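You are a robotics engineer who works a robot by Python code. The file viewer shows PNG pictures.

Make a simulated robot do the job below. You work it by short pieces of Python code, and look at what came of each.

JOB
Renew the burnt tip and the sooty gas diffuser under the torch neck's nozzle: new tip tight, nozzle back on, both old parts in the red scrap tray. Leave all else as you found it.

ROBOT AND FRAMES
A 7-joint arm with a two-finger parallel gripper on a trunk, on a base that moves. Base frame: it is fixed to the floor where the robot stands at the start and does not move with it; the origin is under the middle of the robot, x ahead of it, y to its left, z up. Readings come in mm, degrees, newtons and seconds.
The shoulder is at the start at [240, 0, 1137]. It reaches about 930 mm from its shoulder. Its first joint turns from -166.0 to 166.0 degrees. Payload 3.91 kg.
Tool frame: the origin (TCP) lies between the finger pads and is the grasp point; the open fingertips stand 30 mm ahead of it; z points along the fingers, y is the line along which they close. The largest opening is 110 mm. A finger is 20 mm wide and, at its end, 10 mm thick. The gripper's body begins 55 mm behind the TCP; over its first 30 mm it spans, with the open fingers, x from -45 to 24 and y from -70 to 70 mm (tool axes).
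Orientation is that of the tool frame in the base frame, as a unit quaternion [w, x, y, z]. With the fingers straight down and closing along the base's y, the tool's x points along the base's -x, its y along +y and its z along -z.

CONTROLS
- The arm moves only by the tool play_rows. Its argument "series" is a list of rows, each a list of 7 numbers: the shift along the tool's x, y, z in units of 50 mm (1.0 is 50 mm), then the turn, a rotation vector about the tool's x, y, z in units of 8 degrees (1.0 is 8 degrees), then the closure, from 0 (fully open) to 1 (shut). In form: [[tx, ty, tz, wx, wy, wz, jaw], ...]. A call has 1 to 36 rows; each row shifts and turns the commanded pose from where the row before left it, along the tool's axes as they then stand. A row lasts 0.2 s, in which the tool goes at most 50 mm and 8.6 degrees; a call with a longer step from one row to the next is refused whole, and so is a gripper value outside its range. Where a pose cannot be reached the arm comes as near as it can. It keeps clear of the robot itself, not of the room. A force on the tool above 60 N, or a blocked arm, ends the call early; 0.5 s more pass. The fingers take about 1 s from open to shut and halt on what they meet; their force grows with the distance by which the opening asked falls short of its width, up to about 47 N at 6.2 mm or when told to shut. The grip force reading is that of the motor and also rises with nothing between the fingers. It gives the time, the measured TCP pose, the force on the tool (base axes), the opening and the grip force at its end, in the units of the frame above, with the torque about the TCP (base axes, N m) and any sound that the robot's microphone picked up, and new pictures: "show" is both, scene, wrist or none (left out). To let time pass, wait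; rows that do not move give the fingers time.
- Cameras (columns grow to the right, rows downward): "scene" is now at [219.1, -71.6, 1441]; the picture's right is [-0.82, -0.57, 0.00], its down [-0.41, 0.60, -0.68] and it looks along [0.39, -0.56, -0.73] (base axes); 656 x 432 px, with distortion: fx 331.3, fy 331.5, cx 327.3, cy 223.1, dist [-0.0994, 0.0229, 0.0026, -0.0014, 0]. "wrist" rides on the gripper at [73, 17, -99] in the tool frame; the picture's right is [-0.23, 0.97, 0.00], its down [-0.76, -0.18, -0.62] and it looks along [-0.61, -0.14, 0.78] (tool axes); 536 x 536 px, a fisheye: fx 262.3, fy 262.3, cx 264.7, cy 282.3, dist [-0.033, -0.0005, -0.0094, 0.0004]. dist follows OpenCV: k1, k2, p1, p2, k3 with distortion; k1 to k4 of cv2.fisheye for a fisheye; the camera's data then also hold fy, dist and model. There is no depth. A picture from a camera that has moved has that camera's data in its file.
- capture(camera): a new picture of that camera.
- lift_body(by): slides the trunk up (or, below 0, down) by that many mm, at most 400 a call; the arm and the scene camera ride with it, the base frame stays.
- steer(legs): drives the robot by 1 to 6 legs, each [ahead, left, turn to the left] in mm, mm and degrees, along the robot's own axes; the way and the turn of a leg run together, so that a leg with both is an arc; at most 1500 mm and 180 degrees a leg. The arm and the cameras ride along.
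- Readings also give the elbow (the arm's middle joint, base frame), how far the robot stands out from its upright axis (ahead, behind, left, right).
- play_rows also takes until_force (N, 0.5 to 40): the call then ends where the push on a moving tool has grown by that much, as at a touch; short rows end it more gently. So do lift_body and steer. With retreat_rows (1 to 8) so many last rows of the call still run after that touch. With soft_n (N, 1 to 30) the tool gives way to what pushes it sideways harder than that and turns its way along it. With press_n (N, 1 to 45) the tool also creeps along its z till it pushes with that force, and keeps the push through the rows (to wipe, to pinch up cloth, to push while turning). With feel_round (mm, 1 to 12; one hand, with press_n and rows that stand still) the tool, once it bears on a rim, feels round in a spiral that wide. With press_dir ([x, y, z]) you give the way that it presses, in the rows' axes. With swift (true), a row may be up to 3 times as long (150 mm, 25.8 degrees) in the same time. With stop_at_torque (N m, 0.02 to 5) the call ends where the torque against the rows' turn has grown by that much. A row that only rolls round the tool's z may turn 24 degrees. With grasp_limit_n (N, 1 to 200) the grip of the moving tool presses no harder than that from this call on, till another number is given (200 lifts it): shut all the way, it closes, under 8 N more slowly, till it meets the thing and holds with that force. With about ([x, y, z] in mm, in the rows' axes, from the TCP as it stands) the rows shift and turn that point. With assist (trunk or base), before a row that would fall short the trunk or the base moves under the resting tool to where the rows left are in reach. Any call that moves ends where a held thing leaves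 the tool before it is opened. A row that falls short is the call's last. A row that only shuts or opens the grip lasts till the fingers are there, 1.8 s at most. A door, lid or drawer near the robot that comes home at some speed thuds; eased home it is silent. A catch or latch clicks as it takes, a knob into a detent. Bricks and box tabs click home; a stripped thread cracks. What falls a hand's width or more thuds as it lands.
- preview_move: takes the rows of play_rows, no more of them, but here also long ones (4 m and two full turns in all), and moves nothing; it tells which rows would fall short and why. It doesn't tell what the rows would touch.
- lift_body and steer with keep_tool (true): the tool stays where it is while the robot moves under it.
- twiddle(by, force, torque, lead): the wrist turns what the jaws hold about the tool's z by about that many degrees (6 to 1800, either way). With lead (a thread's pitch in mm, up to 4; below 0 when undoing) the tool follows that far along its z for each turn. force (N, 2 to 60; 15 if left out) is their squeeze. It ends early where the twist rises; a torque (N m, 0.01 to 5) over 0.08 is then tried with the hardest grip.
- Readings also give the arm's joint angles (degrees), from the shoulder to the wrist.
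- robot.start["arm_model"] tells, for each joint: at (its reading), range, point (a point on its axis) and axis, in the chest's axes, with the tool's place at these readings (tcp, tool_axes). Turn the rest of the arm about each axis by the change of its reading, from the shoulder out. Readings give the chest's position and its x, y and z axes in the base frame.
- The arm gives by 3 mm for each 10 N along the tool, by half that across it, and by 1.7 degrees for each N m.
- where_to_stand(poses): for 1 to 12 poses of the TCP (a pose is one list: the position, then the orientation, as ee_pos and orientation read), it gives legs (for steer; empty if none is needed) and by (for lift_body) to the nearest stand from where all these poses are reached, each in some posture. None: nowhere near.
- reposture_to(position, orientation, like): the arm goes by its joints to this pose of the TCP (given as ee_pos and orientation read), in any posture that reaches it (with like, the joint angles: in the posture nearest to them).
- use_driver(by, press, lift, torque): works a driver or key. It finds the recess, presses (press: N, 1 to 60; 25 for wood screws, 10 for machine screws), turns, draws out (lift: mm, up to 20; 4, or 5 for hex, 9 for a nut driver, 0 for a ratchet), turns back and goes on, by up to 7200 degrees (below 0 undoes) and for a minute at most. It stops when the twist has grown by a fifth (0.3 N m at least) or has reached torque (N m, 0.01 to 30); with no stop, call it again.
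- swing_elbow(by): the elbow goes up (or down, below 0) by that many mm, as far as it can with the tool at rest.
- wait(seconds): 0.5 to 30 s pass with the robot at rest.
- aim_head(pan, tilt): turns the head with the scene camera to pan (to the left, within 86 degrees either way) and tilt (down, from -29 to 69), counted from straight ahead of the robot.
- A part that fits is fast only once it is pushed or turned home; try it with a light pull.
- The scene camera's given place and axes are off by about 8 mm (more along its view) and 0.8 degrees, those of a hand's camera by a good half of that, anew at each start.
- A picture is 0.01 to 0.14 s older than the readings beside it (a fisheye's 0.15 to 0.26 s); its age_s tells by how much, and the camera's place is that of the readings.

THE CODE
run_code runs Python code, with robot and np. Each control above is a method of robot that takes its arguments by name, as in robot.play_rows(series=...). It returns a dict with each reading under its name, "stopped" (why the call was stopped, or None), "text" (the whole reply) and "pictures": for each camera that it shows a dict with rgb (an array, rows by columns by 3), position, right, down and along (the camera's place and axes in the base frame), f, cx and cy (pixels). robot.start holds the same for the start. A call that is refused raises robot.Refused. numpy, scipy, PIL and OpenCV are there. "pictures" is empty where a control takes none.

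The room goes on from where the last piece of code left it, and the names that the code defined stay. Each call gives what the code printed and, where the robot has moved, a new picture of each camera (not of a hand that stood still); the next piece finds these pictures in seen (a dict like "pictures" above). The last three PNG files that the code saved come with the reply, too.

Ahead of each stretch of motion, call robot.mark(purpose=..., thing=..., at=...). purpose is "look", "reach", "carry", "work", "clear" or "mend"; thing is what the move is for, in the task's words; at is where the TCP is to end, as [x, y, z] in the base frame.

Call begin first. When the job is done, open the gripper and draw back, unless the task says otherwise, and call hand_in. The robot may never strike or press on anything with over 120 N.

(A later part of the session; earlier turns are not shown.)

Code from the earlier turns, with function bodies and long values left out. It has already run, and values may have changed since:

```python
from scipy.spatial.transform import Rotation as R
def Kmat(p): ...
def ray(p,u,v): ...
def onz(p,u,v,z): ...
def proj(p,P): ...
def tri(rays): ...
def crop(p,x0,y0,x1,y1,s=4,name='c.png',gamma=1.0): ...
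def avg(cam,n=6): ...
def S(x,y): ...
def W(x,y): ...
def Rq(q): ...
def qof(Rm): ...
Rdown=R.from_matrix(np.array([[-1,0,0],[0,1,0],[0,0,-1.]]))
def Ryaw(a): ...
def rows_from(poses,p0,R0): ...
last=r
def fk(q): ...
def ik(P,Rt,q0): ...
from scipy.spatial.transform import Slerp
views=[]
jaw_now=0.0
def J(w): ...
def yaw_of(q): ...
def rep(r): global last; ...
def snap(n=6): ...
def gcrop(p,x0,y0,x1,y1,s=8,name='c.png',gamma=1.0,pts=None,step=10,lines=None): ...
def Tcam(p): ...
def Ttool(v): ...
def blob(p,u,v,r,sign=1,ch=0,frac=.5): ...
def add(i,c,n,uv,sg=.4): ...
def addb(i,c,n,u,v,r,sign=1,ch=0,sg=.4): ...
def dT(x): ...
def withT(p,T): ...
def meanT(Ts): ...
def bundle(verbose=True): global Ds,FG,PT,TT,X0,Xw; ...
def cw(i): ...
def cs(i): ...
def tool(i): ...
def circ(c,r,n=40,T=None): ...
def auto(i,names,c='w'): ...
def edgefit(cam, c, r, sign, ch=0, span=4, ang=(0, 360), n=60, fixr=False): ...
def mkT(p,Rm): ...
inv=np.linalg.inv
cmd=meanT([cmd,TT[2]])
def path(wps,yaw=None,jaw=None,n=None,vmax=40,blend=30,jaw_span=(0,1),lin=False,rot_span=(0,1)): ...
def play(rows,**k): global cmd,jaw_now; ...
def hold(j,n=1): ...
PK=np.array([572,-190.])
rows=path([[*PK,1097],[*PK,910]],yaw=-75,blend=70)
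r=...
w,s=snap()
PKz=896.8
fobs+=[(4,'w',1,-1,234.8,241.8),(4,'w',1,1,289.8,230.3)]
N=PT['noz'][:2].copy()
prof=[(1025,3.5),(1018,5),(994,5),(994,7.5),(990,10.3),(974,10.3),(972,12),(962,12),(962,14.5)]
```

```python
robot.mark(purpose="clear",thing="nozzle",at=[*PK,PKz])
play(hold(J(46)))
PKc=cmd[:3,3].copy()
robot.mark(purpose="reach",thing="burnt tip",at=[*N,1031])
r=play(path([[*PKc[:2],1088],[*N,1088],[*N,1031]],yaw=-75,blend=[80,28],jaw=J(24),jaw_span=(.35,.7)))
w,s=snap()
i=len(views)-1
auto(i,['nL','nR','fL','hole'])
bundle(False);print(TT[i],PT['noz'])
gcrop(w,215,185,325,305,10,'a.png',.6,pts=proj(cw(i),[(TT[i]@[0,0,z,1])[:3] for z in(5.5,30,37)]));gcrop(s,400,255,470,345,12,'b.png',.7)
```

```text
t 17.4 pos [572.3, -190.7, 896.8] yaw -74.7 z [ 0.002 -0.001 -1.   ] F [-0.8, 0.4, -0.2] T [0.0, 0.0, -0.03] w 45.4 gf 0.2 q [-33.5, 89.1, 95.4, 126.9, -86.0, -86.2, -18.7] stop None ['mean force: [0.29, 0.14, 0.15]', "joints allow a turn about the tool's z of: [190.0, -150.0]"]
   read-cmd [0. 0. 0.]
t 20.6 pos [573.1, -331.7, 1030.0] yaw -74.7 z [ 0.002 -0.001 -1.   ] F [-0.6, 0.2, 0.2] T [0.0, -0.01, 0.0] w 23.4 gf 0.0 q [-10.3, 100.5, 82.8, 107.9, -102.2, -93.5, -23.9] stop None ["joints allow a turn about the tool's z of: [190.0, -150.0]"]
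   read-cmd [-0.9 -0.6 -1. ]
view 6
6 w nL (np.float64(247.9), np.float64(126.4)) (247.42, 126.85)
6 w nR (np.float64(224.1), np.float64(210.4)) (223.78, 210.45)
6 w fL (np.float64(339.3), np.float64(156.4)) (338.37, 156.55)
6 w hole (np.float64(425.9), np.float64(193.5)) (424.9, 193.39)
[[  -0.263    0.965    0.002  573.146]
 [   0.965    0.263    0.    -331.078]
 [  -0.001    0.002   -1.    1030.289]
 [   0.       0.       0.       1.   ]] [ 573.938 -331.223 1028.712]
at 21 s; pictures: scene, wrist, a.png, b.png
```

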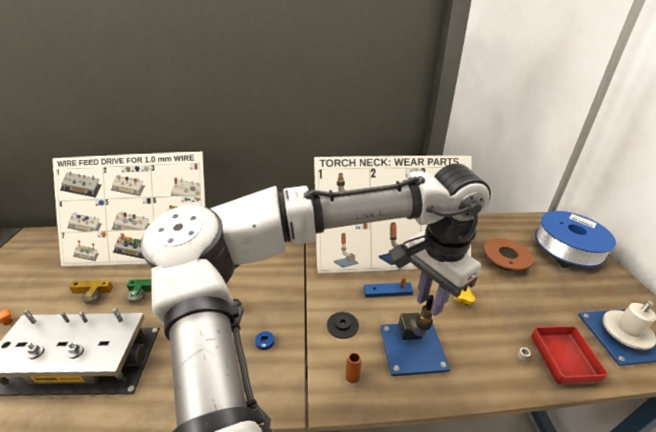

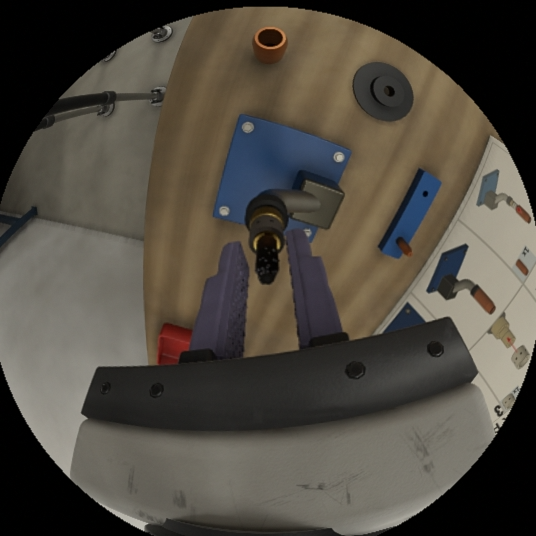

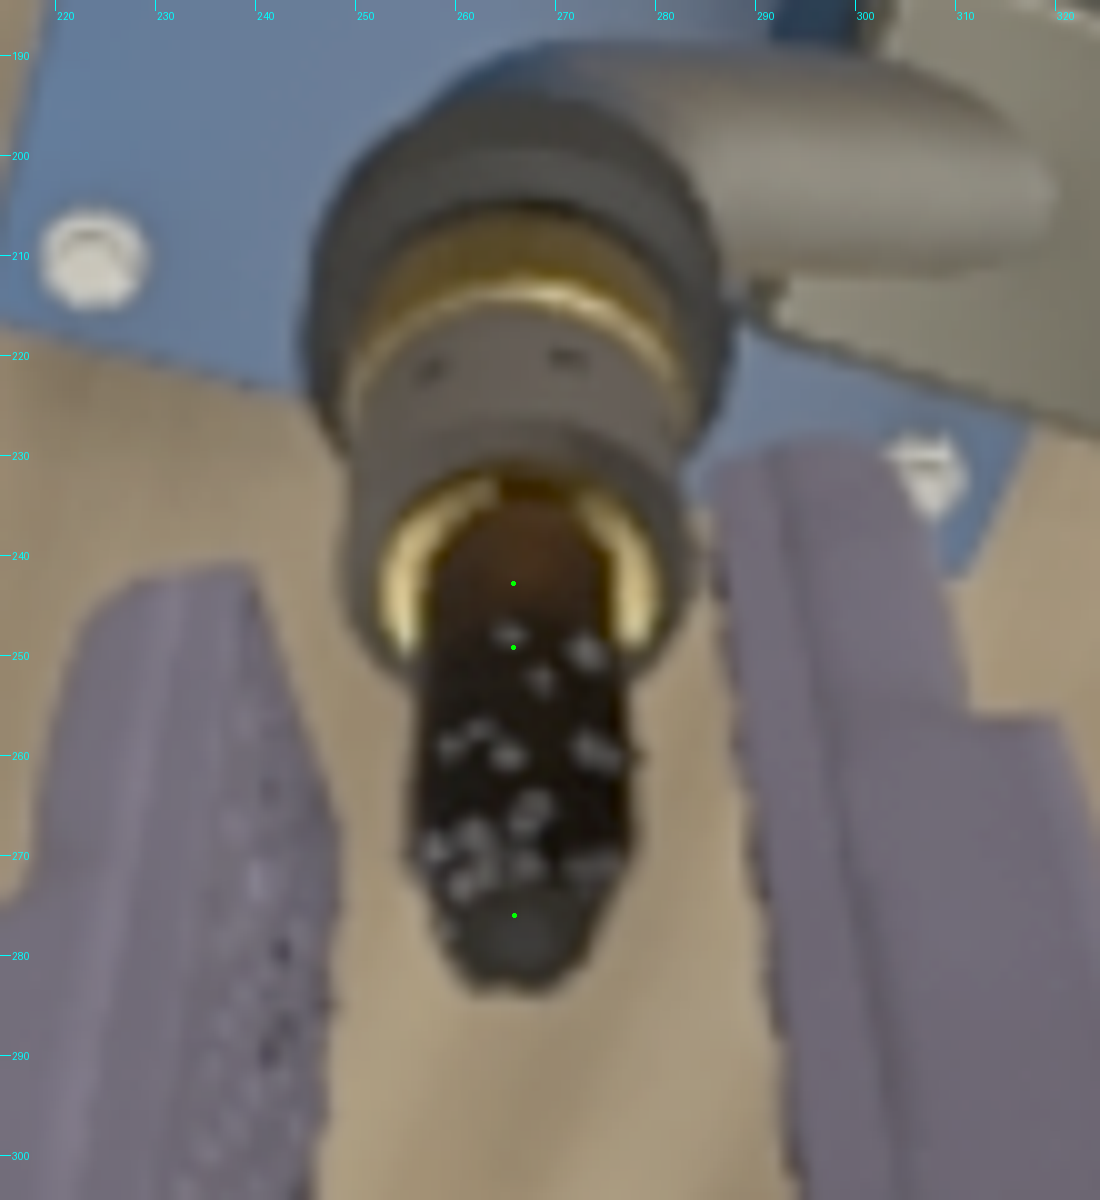

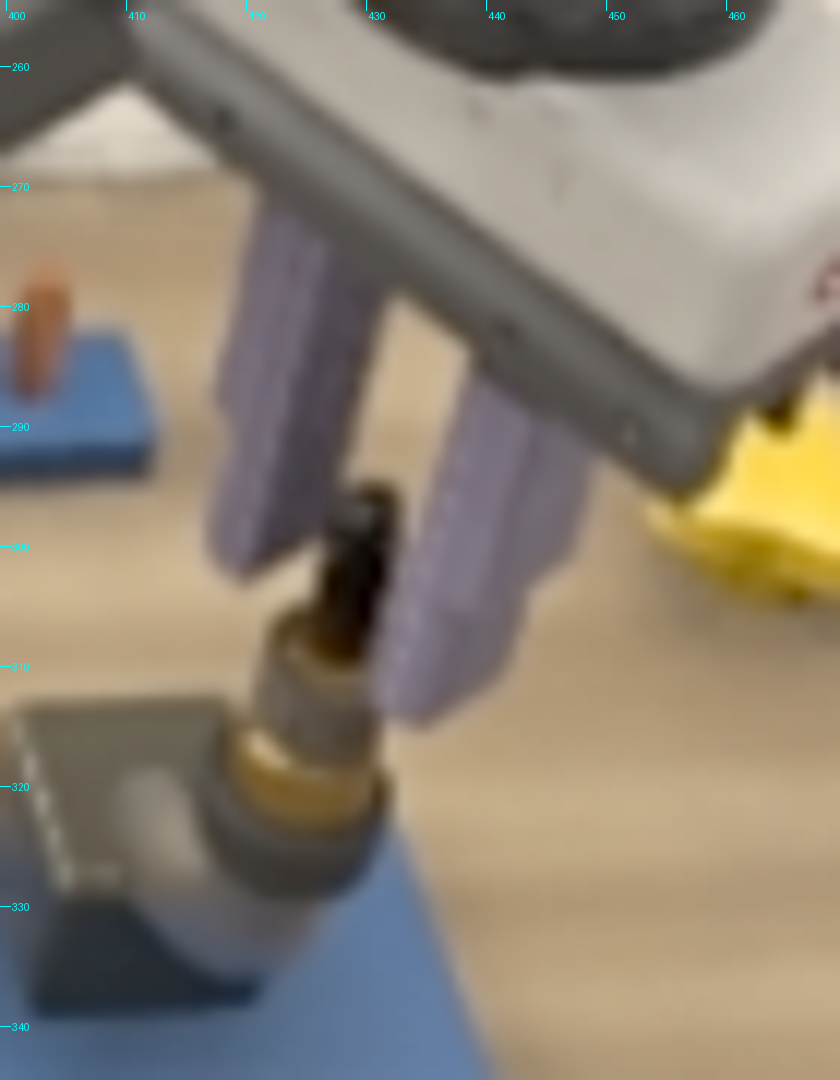

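```python
for k in (2,3,6): print('hole',edgefit(cw(k),PT['hole'],3.7,1,ch=2,span=2))
def sync():
    global cmd
    cmd=mkT(last['ee_pos'],Ryaw(yaw_of(last['orientation'])))
robot.mark(purpose="work",thing="burnt tip",at=[*N,1035])
r=rep(robot.twiddle(by=-1800,force=35,torque=0.5,lead=-1.0))
w,s=snap()
gcrop(w,215,185,325,305,8,'a.png',.6);gcrop(s,400,255,470,345,10,'b.png',.7)
```

```text
hole (array([ 762.918, -324.747,  862.644]), np.float64(3.7392147560684026), 0.07898990860453758)
hole (array([ 763.094, -324.795,  862.644]), np.float64(3.757608802468146), 0.08540666668947372)
hole (array([ 762.447, -324.816,  862.644]), np.float64(3.7330376794973654), 0.011647628189718429)
t 80.9 pos [573.1, -330.6, 1038.6] yaw 55.5 z [ 0.006  0.01  -1.   ] F [0.9, 0.2, -0.1] T [-0.01, 0.01, 0.02] w 10.5 gf 27.5 q [-6.2, 85.6, 70.5, 107.6, -91.4, -110.5, -156.5] stop it has come off its thread and is still held ['fingers rolled: -1570.0', 'strokes: 10', 'stopped: it has come off its thread and is still held']
view 7
at 81 s; pictures: scene, wrist, a.png, b.png
```

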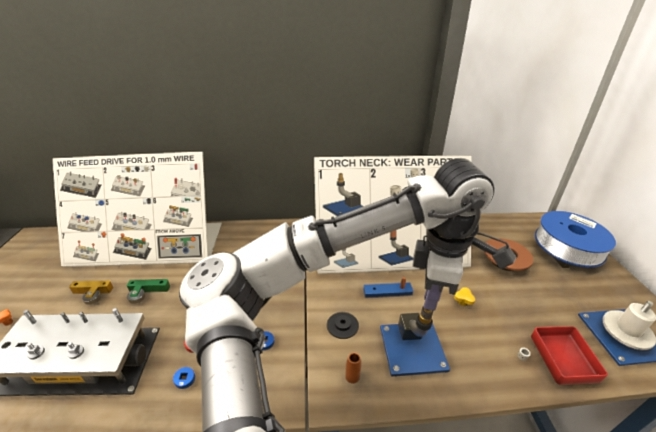

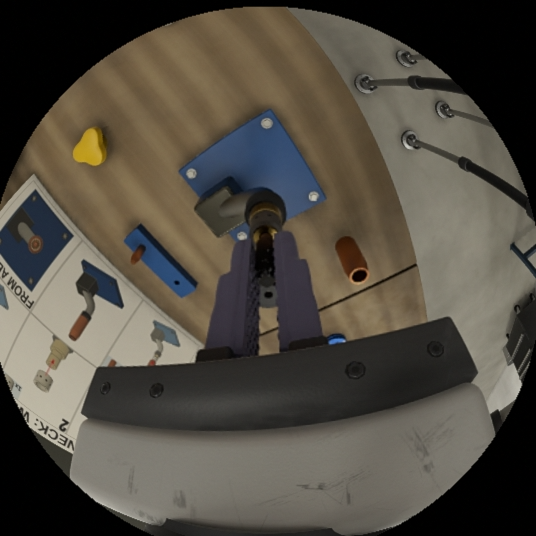

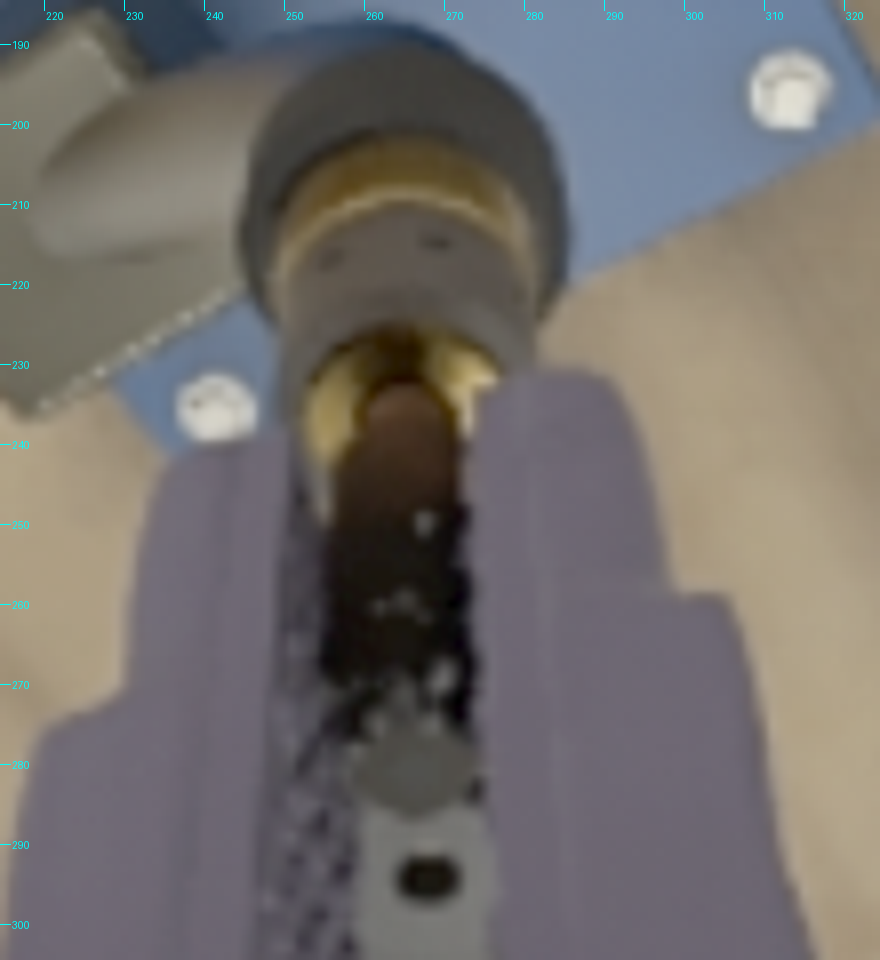

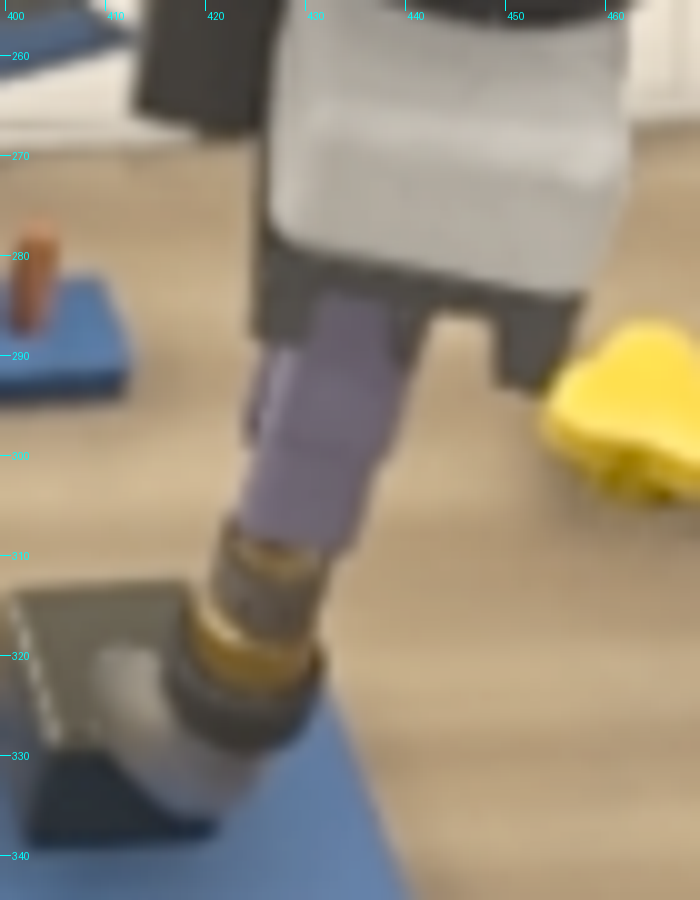

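```python
auto(7,['nL','nR','fR','hole']);add(7,'w','disc',(267.6,294.1),.4)
bundle()
sc=cs(6)
gcrop(views[6]['s'],505,315,615,395,10,'a.png',.8)
gcrop(views[7]['w'],110,215,210,305,10,'b.png',.7,pts=proj(cw(7),[PT['tiptop'],PT['hole']]))
gcrop(views[6]['w'],370,185,450,275,10,'c.png',.7,pts=proj(cw(6),[PT['tiptop'],PT['hole']]))
print(tri([ray(sc,606.8,375),ray(cw(0),120.3,236.5)]))
```

```text
7 w nL (np.float64(313.5), np.float64(196.5)) (312.96, 195.99)
7 w nR (np.float64(266.8), np.float64(123.3)) (266.32, 122.8)
7 w fR (np.float64(191.4), np.float64(173.2)) (190.96, 173.01)
7 w hole (np.float64(176.6), np.float64(282.8)) (176.42, 282.26)
wrist [ 0.578 -4.454  2.892 -0.445 -0.252  0.263] scene [-1.716  2.806 -1.551 -0.037 -0.782 -0.761] fg [ 9.382  1.009 28.977] cam [ 74.665  17.539 -94.151] [0.379 0.711 1.106]
disc [ 693.9 -216.   863. ] [0.7 0.6 1.4]
fL [ 647.1 -300.9  860.8] [0.5 0.5 1.4]
fR [ 621.5 -393.7  860.9] [0.5 0.5 1.4]
hole [ 762.6 -325.1  863. ] [1.3 0.7 1.9]
nL [ 554.5 -275.7  860.9] [0.4 0.4 1.4]
nR [ 529.1 -368.2  860.8] [0.4 0.4 1.4]
noz [ 574.  -331.4 1028.6] [0.3 0.7 1.4]
ring [ 491.  -548.   862.1] [2.3 2.3 3.9]
tiptop [ 739.3 -389.4  899.7] [5.4 4.3 7. ]
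0 tcp [ 341.6 -403.4 1118.4] read [ 341.7 -403.9 1118.6] z [ 0.002  0.001 -1.   ]
1 tcp [ 563.7 -331.  1100. ] read [ 563.5 -330.6 1099.7] z [-0.002 -0.003 -1.   ]
2 tcp [ 574.  -330.3 1014.1] read [ 573.9 -329.6 1014.3] z [ 0.008  0.    -1.   ]
3 tcp [ 573.9 -331.4 1012. ] read [ 574.5 -331.1 1012.2] z [-0.001 -0.001 -1.   ]
4 tcp [ 573.9 -331.5 1094. ] read [ 574.8 -331.6 1093.9] z [ 0.002 -0.001 -1.   ]
5 tcp [ 572.8 -190.9  896.2] read [ 572.3 -190.7  896.8] z [ 0.001 -0.001 -1.   ]
6 tcp [ 573.2 -331.2 1030.2] read [ 573.1 -331.7 1030. ] z [ 0.003 -0.    -1.   ]
7 tcp [ 572.7 -330.8 1039.1] read [ 573.1 -330.6 1038.6] z [ 0.006  0.01  -1.   ]
(array([ 384.458, -659.365,  870.979]), [0.79, 0.79])
at 81 s; pictures: a.png, b.png, c.png
```

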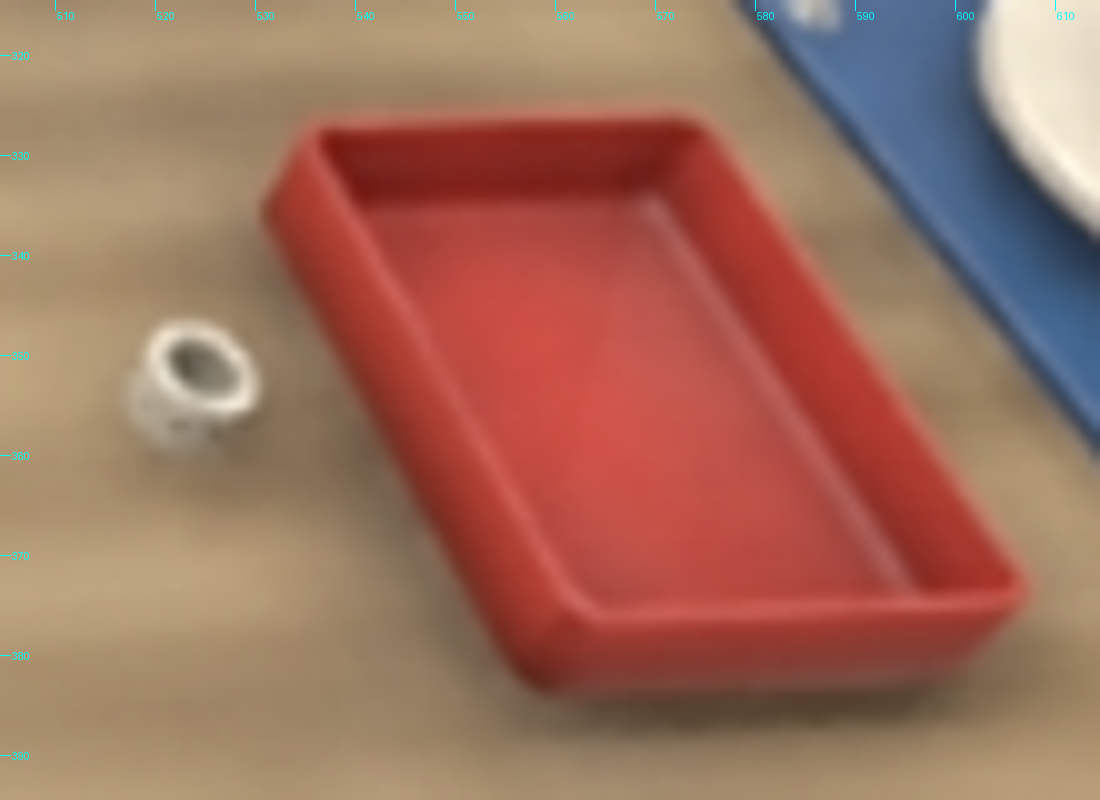

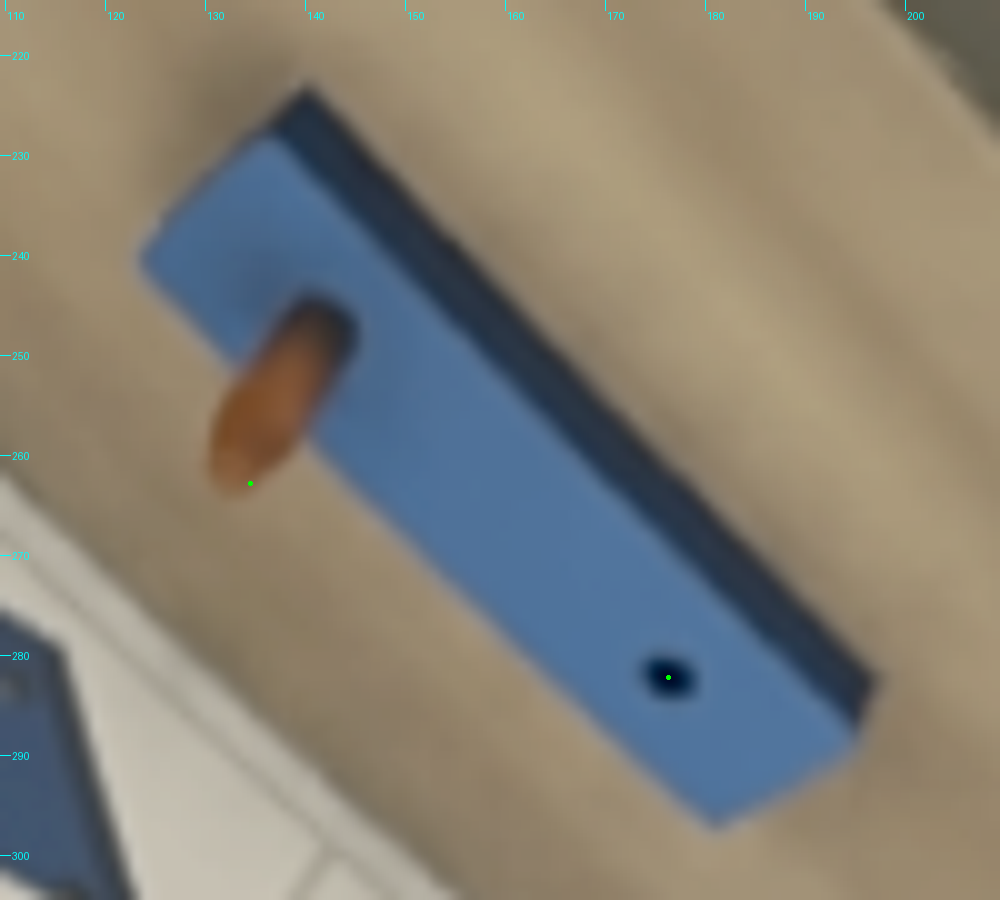

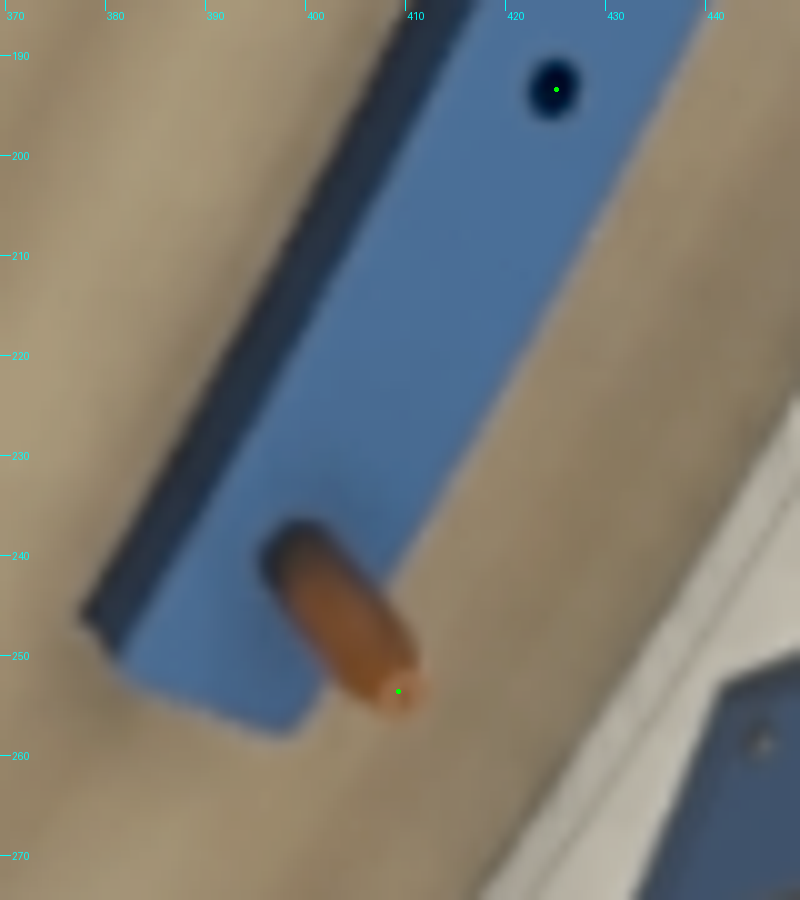

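```python
add(7,'w','tiptop',(132.6,261.4),.6);add(6,'w','tiptop',(409.7,253.6),.4)
bundle(False);print(PT['tiptop'])
C=np.array([onz(cs(6),u,v,872) for u,v in[(535,327),(574.5,325.5),(608,374.5),(563,376.5)]]);print(C,C.mean(0))
print('hub',tri([ray(cs(6),646,302),ray(cw(0),61.5,312)]))
TC=C.mean(0)[:2];ax=(C[0]+C[1]-C[2]-C[3])[:2];ax/=np.linalg.norm(ax);print(ax)
cmd=TT[7].copy();jaw_now=1.0
D1=TC-ax*22
robot.mark(purpose="carry",thing="burnt tip",at=[*D1,902])
rows=path([[*cmd[:2,3],1085],[*D1,1050],[*D1,902]],yaw=-75,blend=[20,90],rot_span=(.05,.88))
pv=robot.preview_move(series=rows)['text'];print(len(rows),pv)
if pv.startswith('every'):
    r=play(rows)
    w,s=snap()
    gcrop(w,150,120,390,340,5,'a.png',.6);gcrop(s,500,290,640,400,8,'b.png',.7)
```

```text
[ 743.361 -392.416  894.835]
[[ 526.479 -608.874  872.   ]
 [ 495.883 -700.183  872.   ]
 [ 383.418 -660.855  872.   ]
 [ 415.039 -569.565  872.   ]] [ 455.205 -634.869  872.   ]
hub (array([ 447.373, -817.409,  956.796]), [3.52, 3.52])
[ 0.944 -0.331]
30 every row is in reach
t 87.3 pos [435.3, -627.1, 903.5] yaw -74.9 z [ 0.002 -0.001 -1.   ] F [0.0, 0.6, -0.1] T [-0.01, -0.01, 0.0] w 10.4 gf 46.8 q [42.8, 86.6, 88.9, 59.8, -86.5, -89.2, -27.6] stop None ["joints allow a turn about the tool's z of: [200.0, -140.0]"]
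   read-cmd [0.9 0.5 1.5]
view 8
at 87 s; pictures: scene, wrist, a.png, b.png
```

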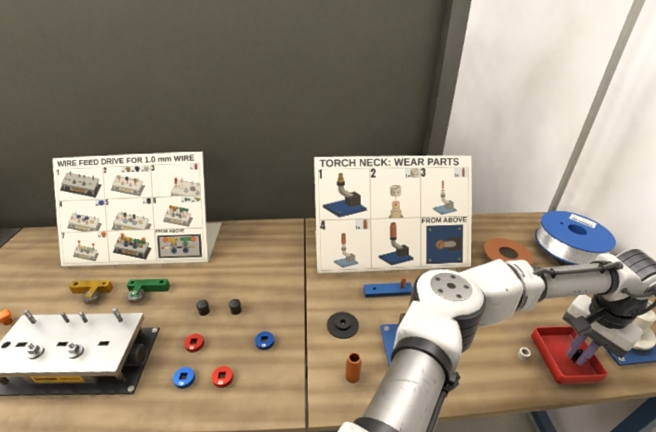

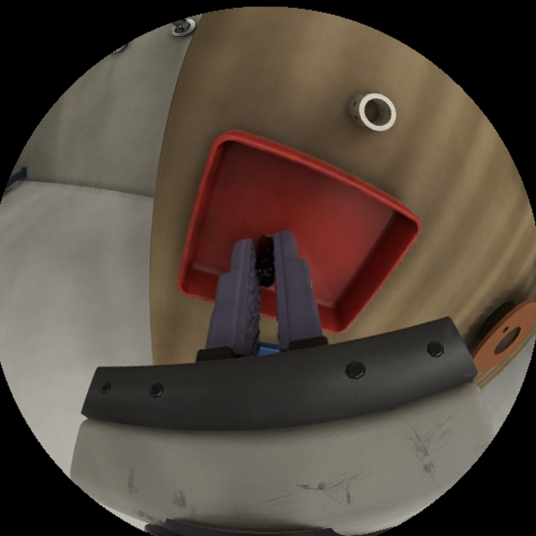

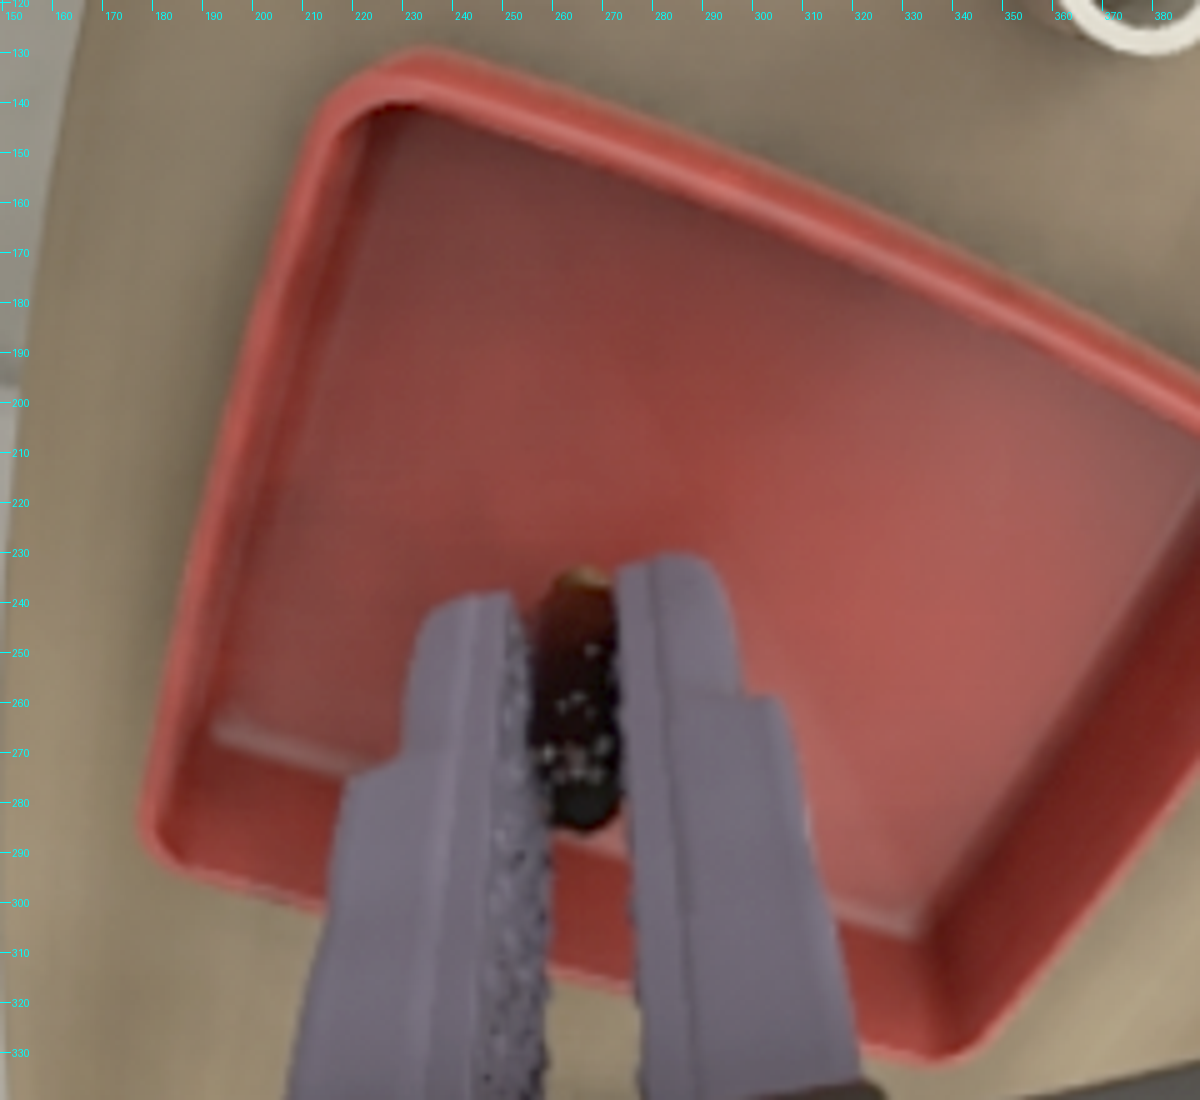

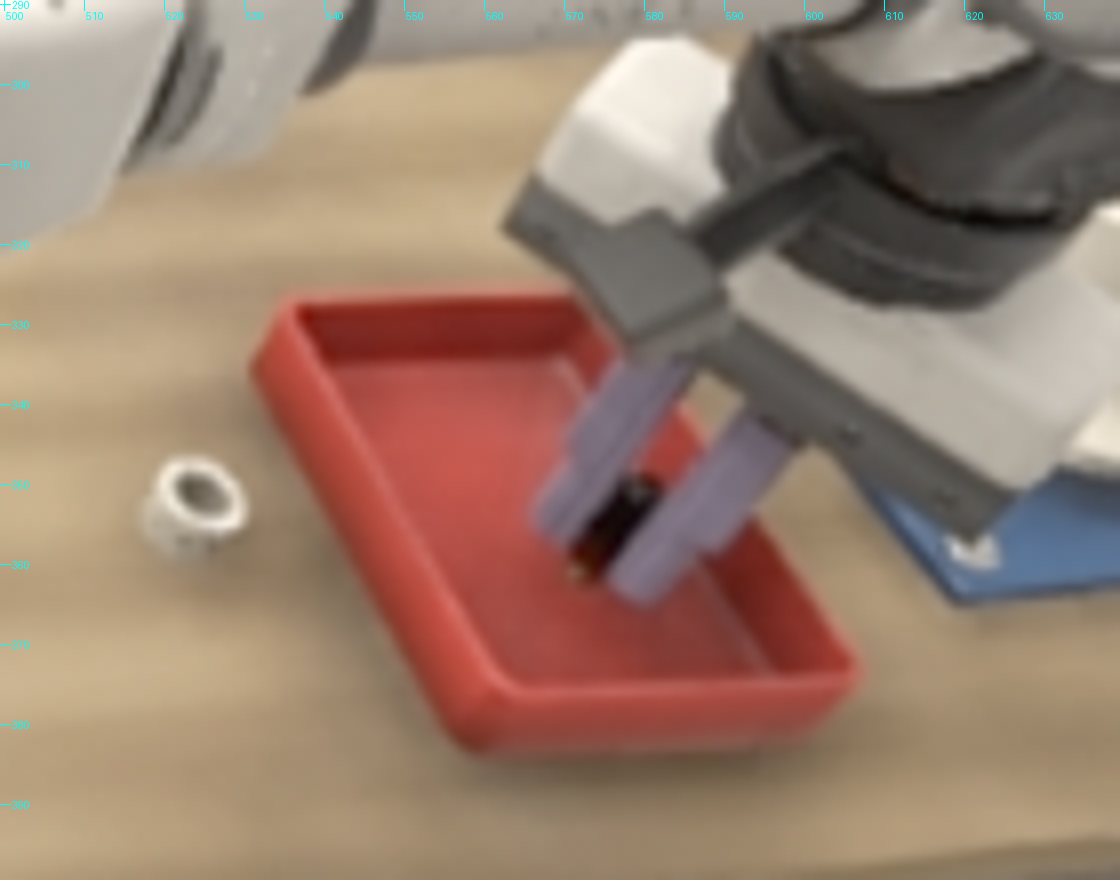

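```python
robot.mark(purpose="carry",thing="burnt tip",at=[*D1,894])
r=play(path([[*D1,889]],n=6,lin=True),until_force=3)
robot.mark(purpose="clear",thing="burnt tip",at=list(cmd[:3,3]))
play(hold(J(34)))
c,rr,e=edgefit(cw(8),onz(cw(8),377.5,112,862),7.8,1,ch=2,span=3);print(c,rr,e)
c2,rr2,e=edgefit(cw(8),c,10.3,-1,ch=2,span=3);print(c2,rr2,e)
add(8,'w','ring',proj(cw(8),(c+c2)/2),.3)
bundle(False);print(PT['ring']);N=PT['noz'][:2].copy()
prof=[(994,7.5),(991,10.3),(976,10.3),(974,11.5),(962,11.5),(962,15)]
gcrop(views[6]['w'],235,185,300,265,14,'a.png',.6,lines=[proj(cw(6),circ([*N,z],r_)) for z,r_ in prof])
gcrop(views[7]['w'],235,185,300,265,14,'b.png',.6,lines=[proj(cw(7),circ([*N,z],r_)) for z,r_ in prof])
```

```text
t 88.7 pos [435.4, -627.7, 896.7] yaw -74.9 z [ 0.002 -0.001 -1.   ] F [0.5, -0.1, -0.8] T [0.0, 0.0, 0.01] w 10.4 gf 46.6 q [42.6, 86.0, 89.0, 60.2, -86.0, -88.9, -27.8] stop stopped in row 4: the force on the tool changed by as much as was asked; the commanded pose now lies on the row's line, as far along as the tool got ["joints allow a turn about the tool's z of: [200.0, -140.0]", "stopped in row 4: the force on the tool changed by as much as was asked; the commanded pose now lies on the row's line, as far along as the tool got"]
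   read-cmd [ 1.  -0.1  7.7]
   resync position
t 89.7 pos [435.4, -627.7, 896.7] yaw -74.9 z [ 0.002 -0.001 -1.   ] F [0.5, 0.0, -0.1] T [-0.04, -0.03, 0.03] w 34.4 gf 0.1 q [42.6, 86.0, 89.0, 60.2, -86.0, -88.9, -27.8] stop None ['mean force: [0.32, 0.47, -0.02]', "joints allow a turn about the tool's z of: [200.0, -140.0]"]
   read-cmd [0. 0. 0.]
[ 491.472 -545.539  862.   ] 7.928266485219396 0.03576419656083951
[ 491.443 -545.553  862.   ] 10.895600911156853 0.03311209357422129
[ 489.761 -545.904  865.14 ]
at 90 s; pictures: scene, wrist, a.png, b.png
```

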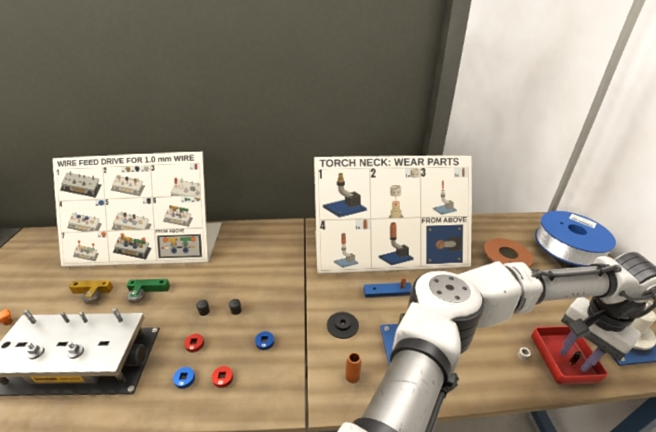

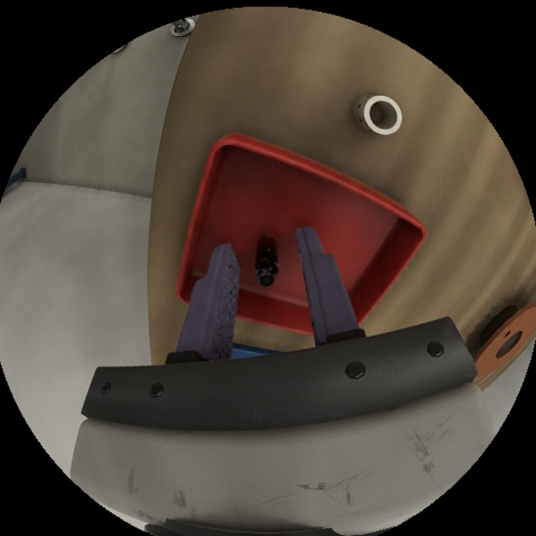

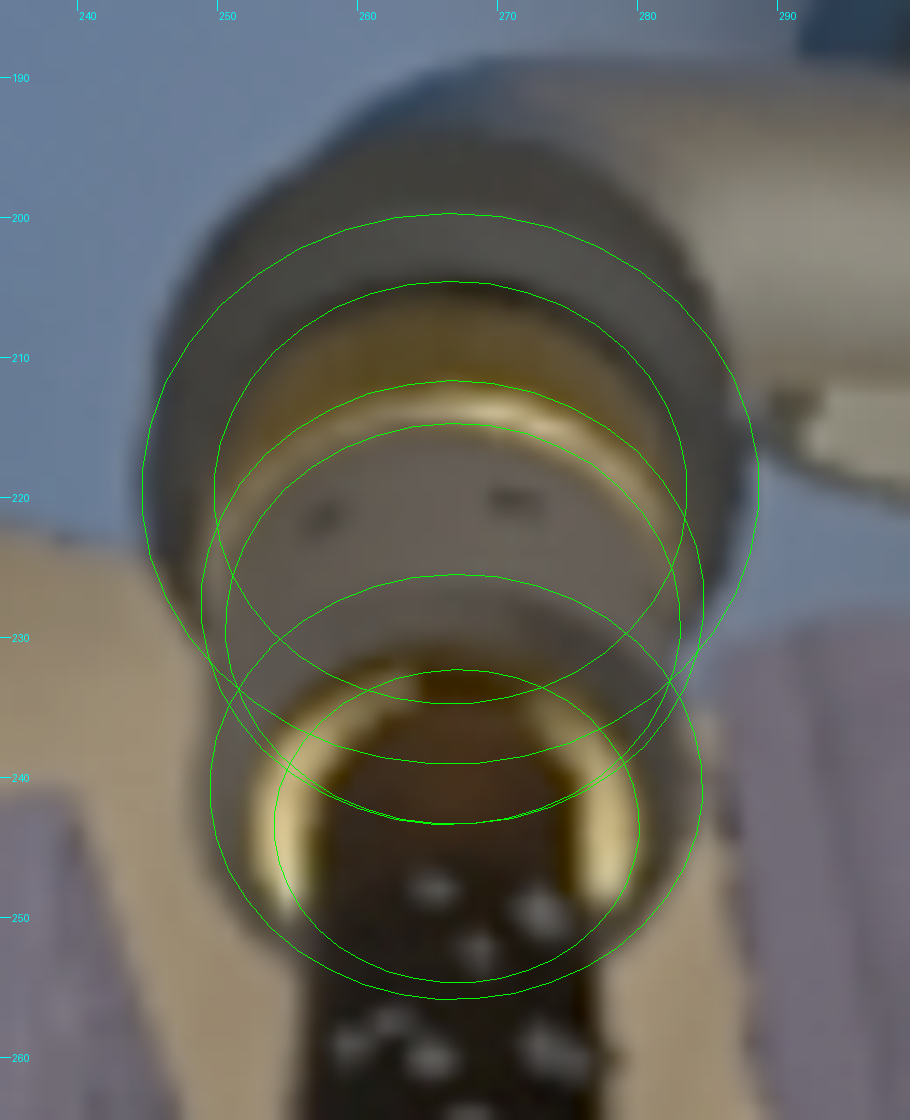

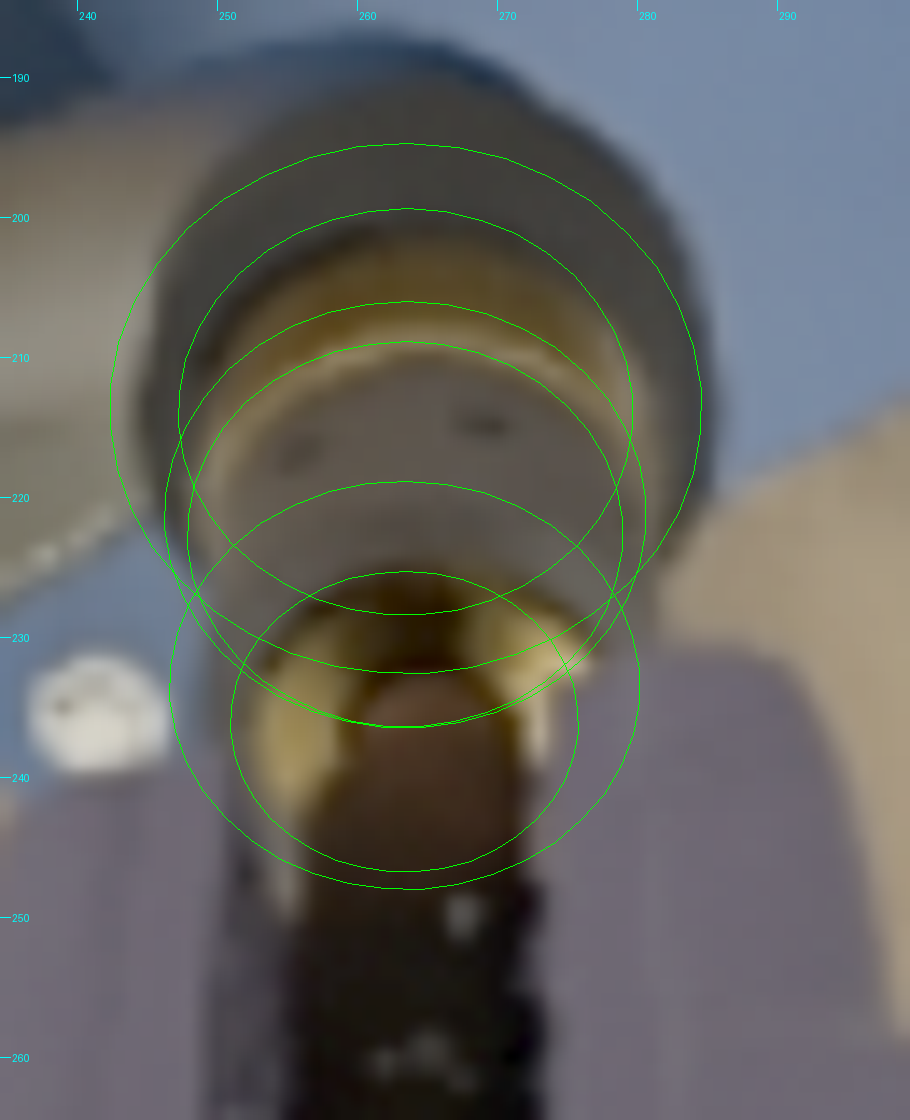

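```python
N=np.array([573.4,-331.1])
robot.mark(purpose="reach",thing="sooty gas diffuser",at=[*N,1009])
r=play(path([[*cmd[:2,3],1065],[*N,1075],[*N,1009]],yaw=-75,blend=[80,32]))
w,s=snap()
i=len(views)-1
auto(i,['nL','nR','fL','hole'])
bundle(False);print(TT[i])
gcrop(w,210,195,330,305,10,'a.png',.6,pts=proj(cw(i),[(TT[i]@[0,0,z,1])[:3] for z in(15,30)]));gcrop(s,400,275,470,345,12,'b.png',.7)
```

```text
t 94.0 pos [571.4, -331.5, 1007.9] yaw -74.9 z [ 0.002 -0.001 -1.   ] F [-0.4, 0.5, 0.3] T [-0.01, 0.03, -0.02] w 34.4 gf 0.0 q [-10.0, 95.9, 82.6, 109.0, -98.0, -95.0, -24.8] stop None ["joints allow a turn about the tool's z of: [190.0, -150.0]"]
   read-cmd [-2.  -0.4 -1.1]
view 9
9 w nL (np.float64(248.4), np.float64(128.2)) (247.55, 128.62)
9 w nR (np.float64(223.1), np.float64(218.7)) (222.51, 218.26)
9 w fL (np.float64(346.8), np.float64(161.0)) (344.9, 160.74)
9 w hole (np.float64(436.1), np.float64(200.5)) (434.44, 199.73)
[[  -0.261    0.965    0.004  571.445]
 [   0.965    0.261   -0.    -331.253]
 [  -0.001    0.004   -1.    1009.261]
 [   0.       0.       0.       1.   ]]
at 94 s; pictures: scene, wrist, a.png, b.png
```

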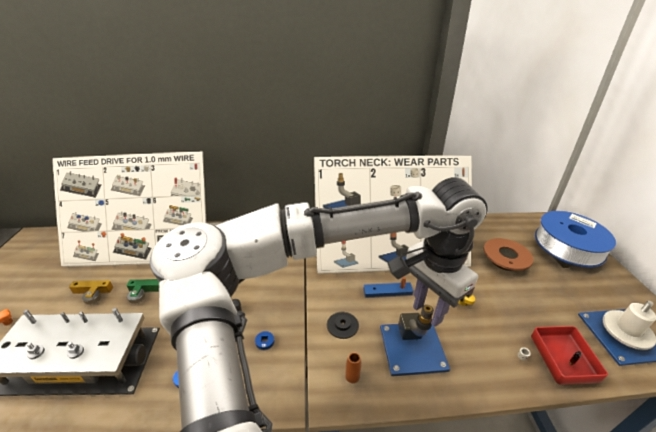

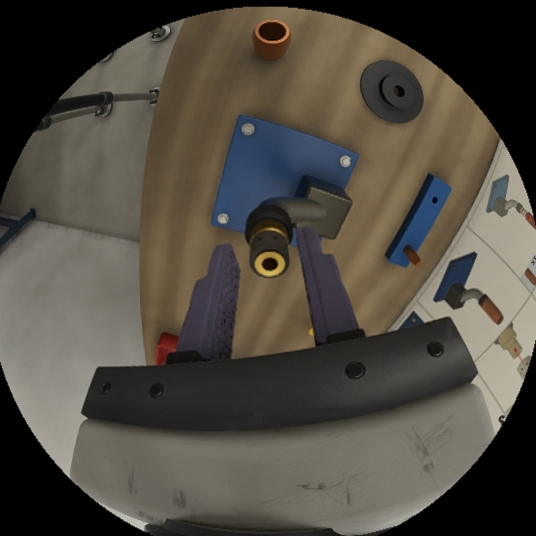

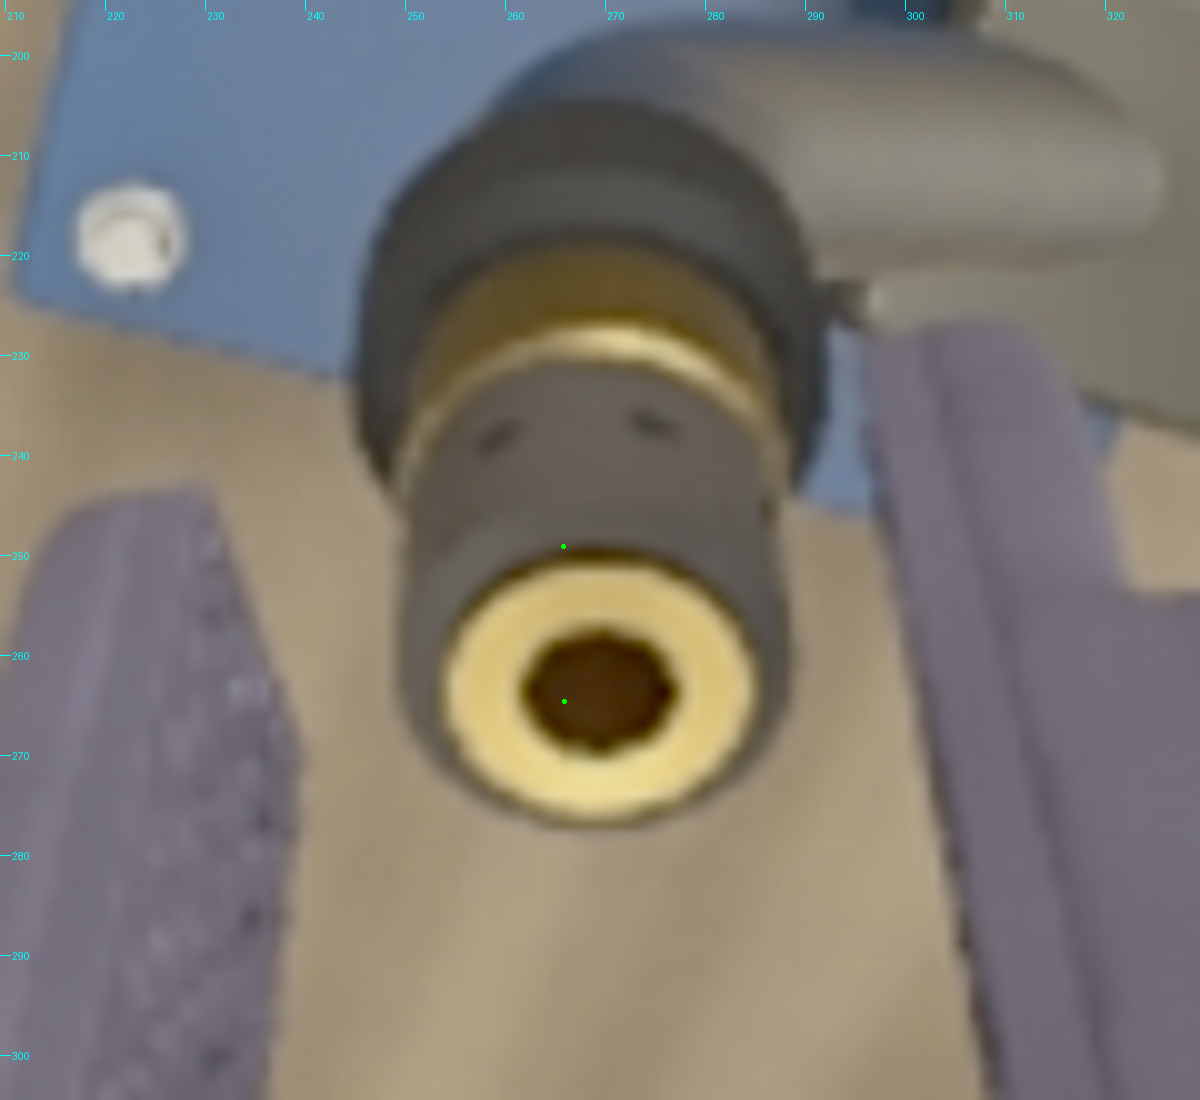

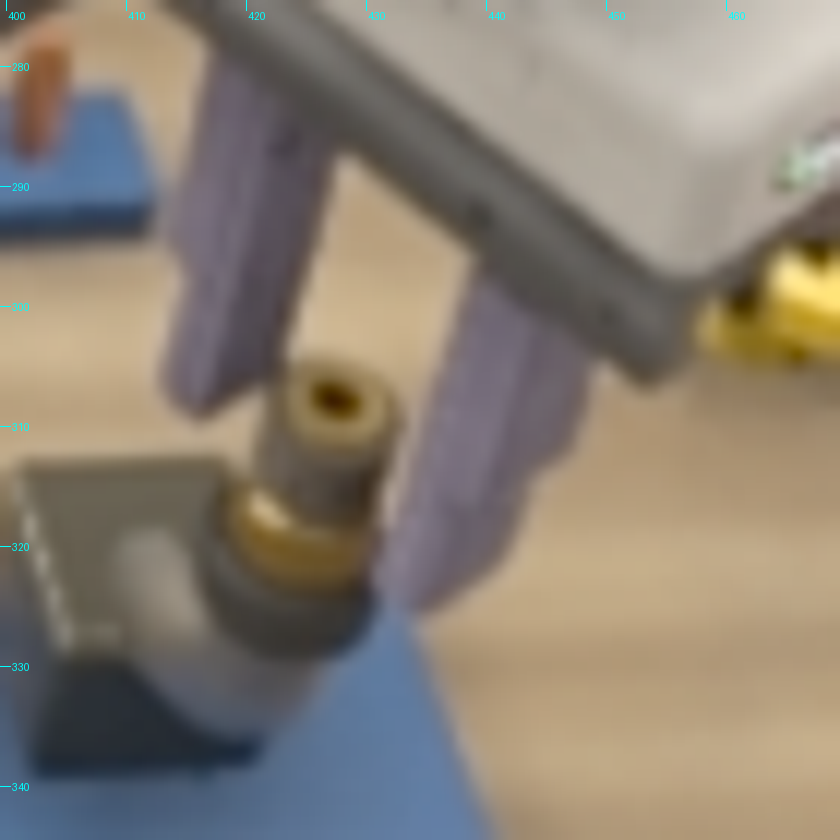

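```python
c,rr,e=edgefit(cw(9),[*N,994],3.8,1,ch=0,span=3);print(c,rr,e)
c2,rr2,e=edgefit(cw(9),c,7.7,-1,ch=0,span=3);print(c2,rr2,e)
add(9,'w','post',proj(cw(9),(c+c2)/2),.2);addb(9,'s','post',427.5,307.7,3,-1)
bundle(False);print(PT['post'],TT[9][:3,3])
cmd[:3,3]=TT[9][:3,3]
robot.mark(purpose="reach",thing="sooty gas diffuser",at=[*N,1009])
r=play(path([[*N,1009]],jaw=J(27),n=2)+hold(1.0),grasp_limit_n=22)
snap(3)
if 17<r['grip_width']<22 and np.linalg.norm(r['wrist_force'])<12:
    robot.mark(purpose="work",thing="sooty gas diffuser",at=[*N,1036])
    r=play(path([[*N,1036]],n=6,lin=True),until_force=20)
w,s=snap()
gcrop(w,210,185,330,305,8,'a.png',.6);gcrop(s,400,275,470,345,12,'b.png',.7)
```

```text
[ 573.295 -330.916  994.   ] 4.034554479665644 0.03422997399116312
[ 573.277 -330.861  994.   ] 7.5880432225796355 0.03461195609896839
9 s post (427.5, 307.7) (427.39, 307.79)
[ 573.211 -329.693  995.779] [ 571.448 -331.268 1009.293]
t 95.5 pos [575.5, -331.9, 1008.1] yaw -75.0 z [-0.002 -0.006 -1.   ] F [-1.6, -2.5, 0.0] T [-0.03, 0.0, -0.01] w 18.9 gf 22.6 q [-10.2, 96.4, 83.0, 108.7, -98.4, -94.2, -24.3] stop None ["joints allow a turn about the tool's z of: [190.0, -150.0]"]
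   read-cmd [ 2.1 -0.8 -0.9]
view 10
t 97.2 pos [575.4, -331.8, 1035.0] yaw -75.0 z [-0.002 -0.003 -1.   ] F [-1.1, 0.2, -0.1] T [0.02, -0.02, 0.01] w 18.8 gf 22.3 q [-10.0, 97.9, 80.3, 107.6, -100.7, -96.6, -24.0] stop None ["joints allow a turn about the tool's z of: [190.0, -150.0]"]
   read-cmd [ 2.  -0.7 -1. ]
view 11
at 97 s; pictures: scene, wrist, a.png, b.png
```

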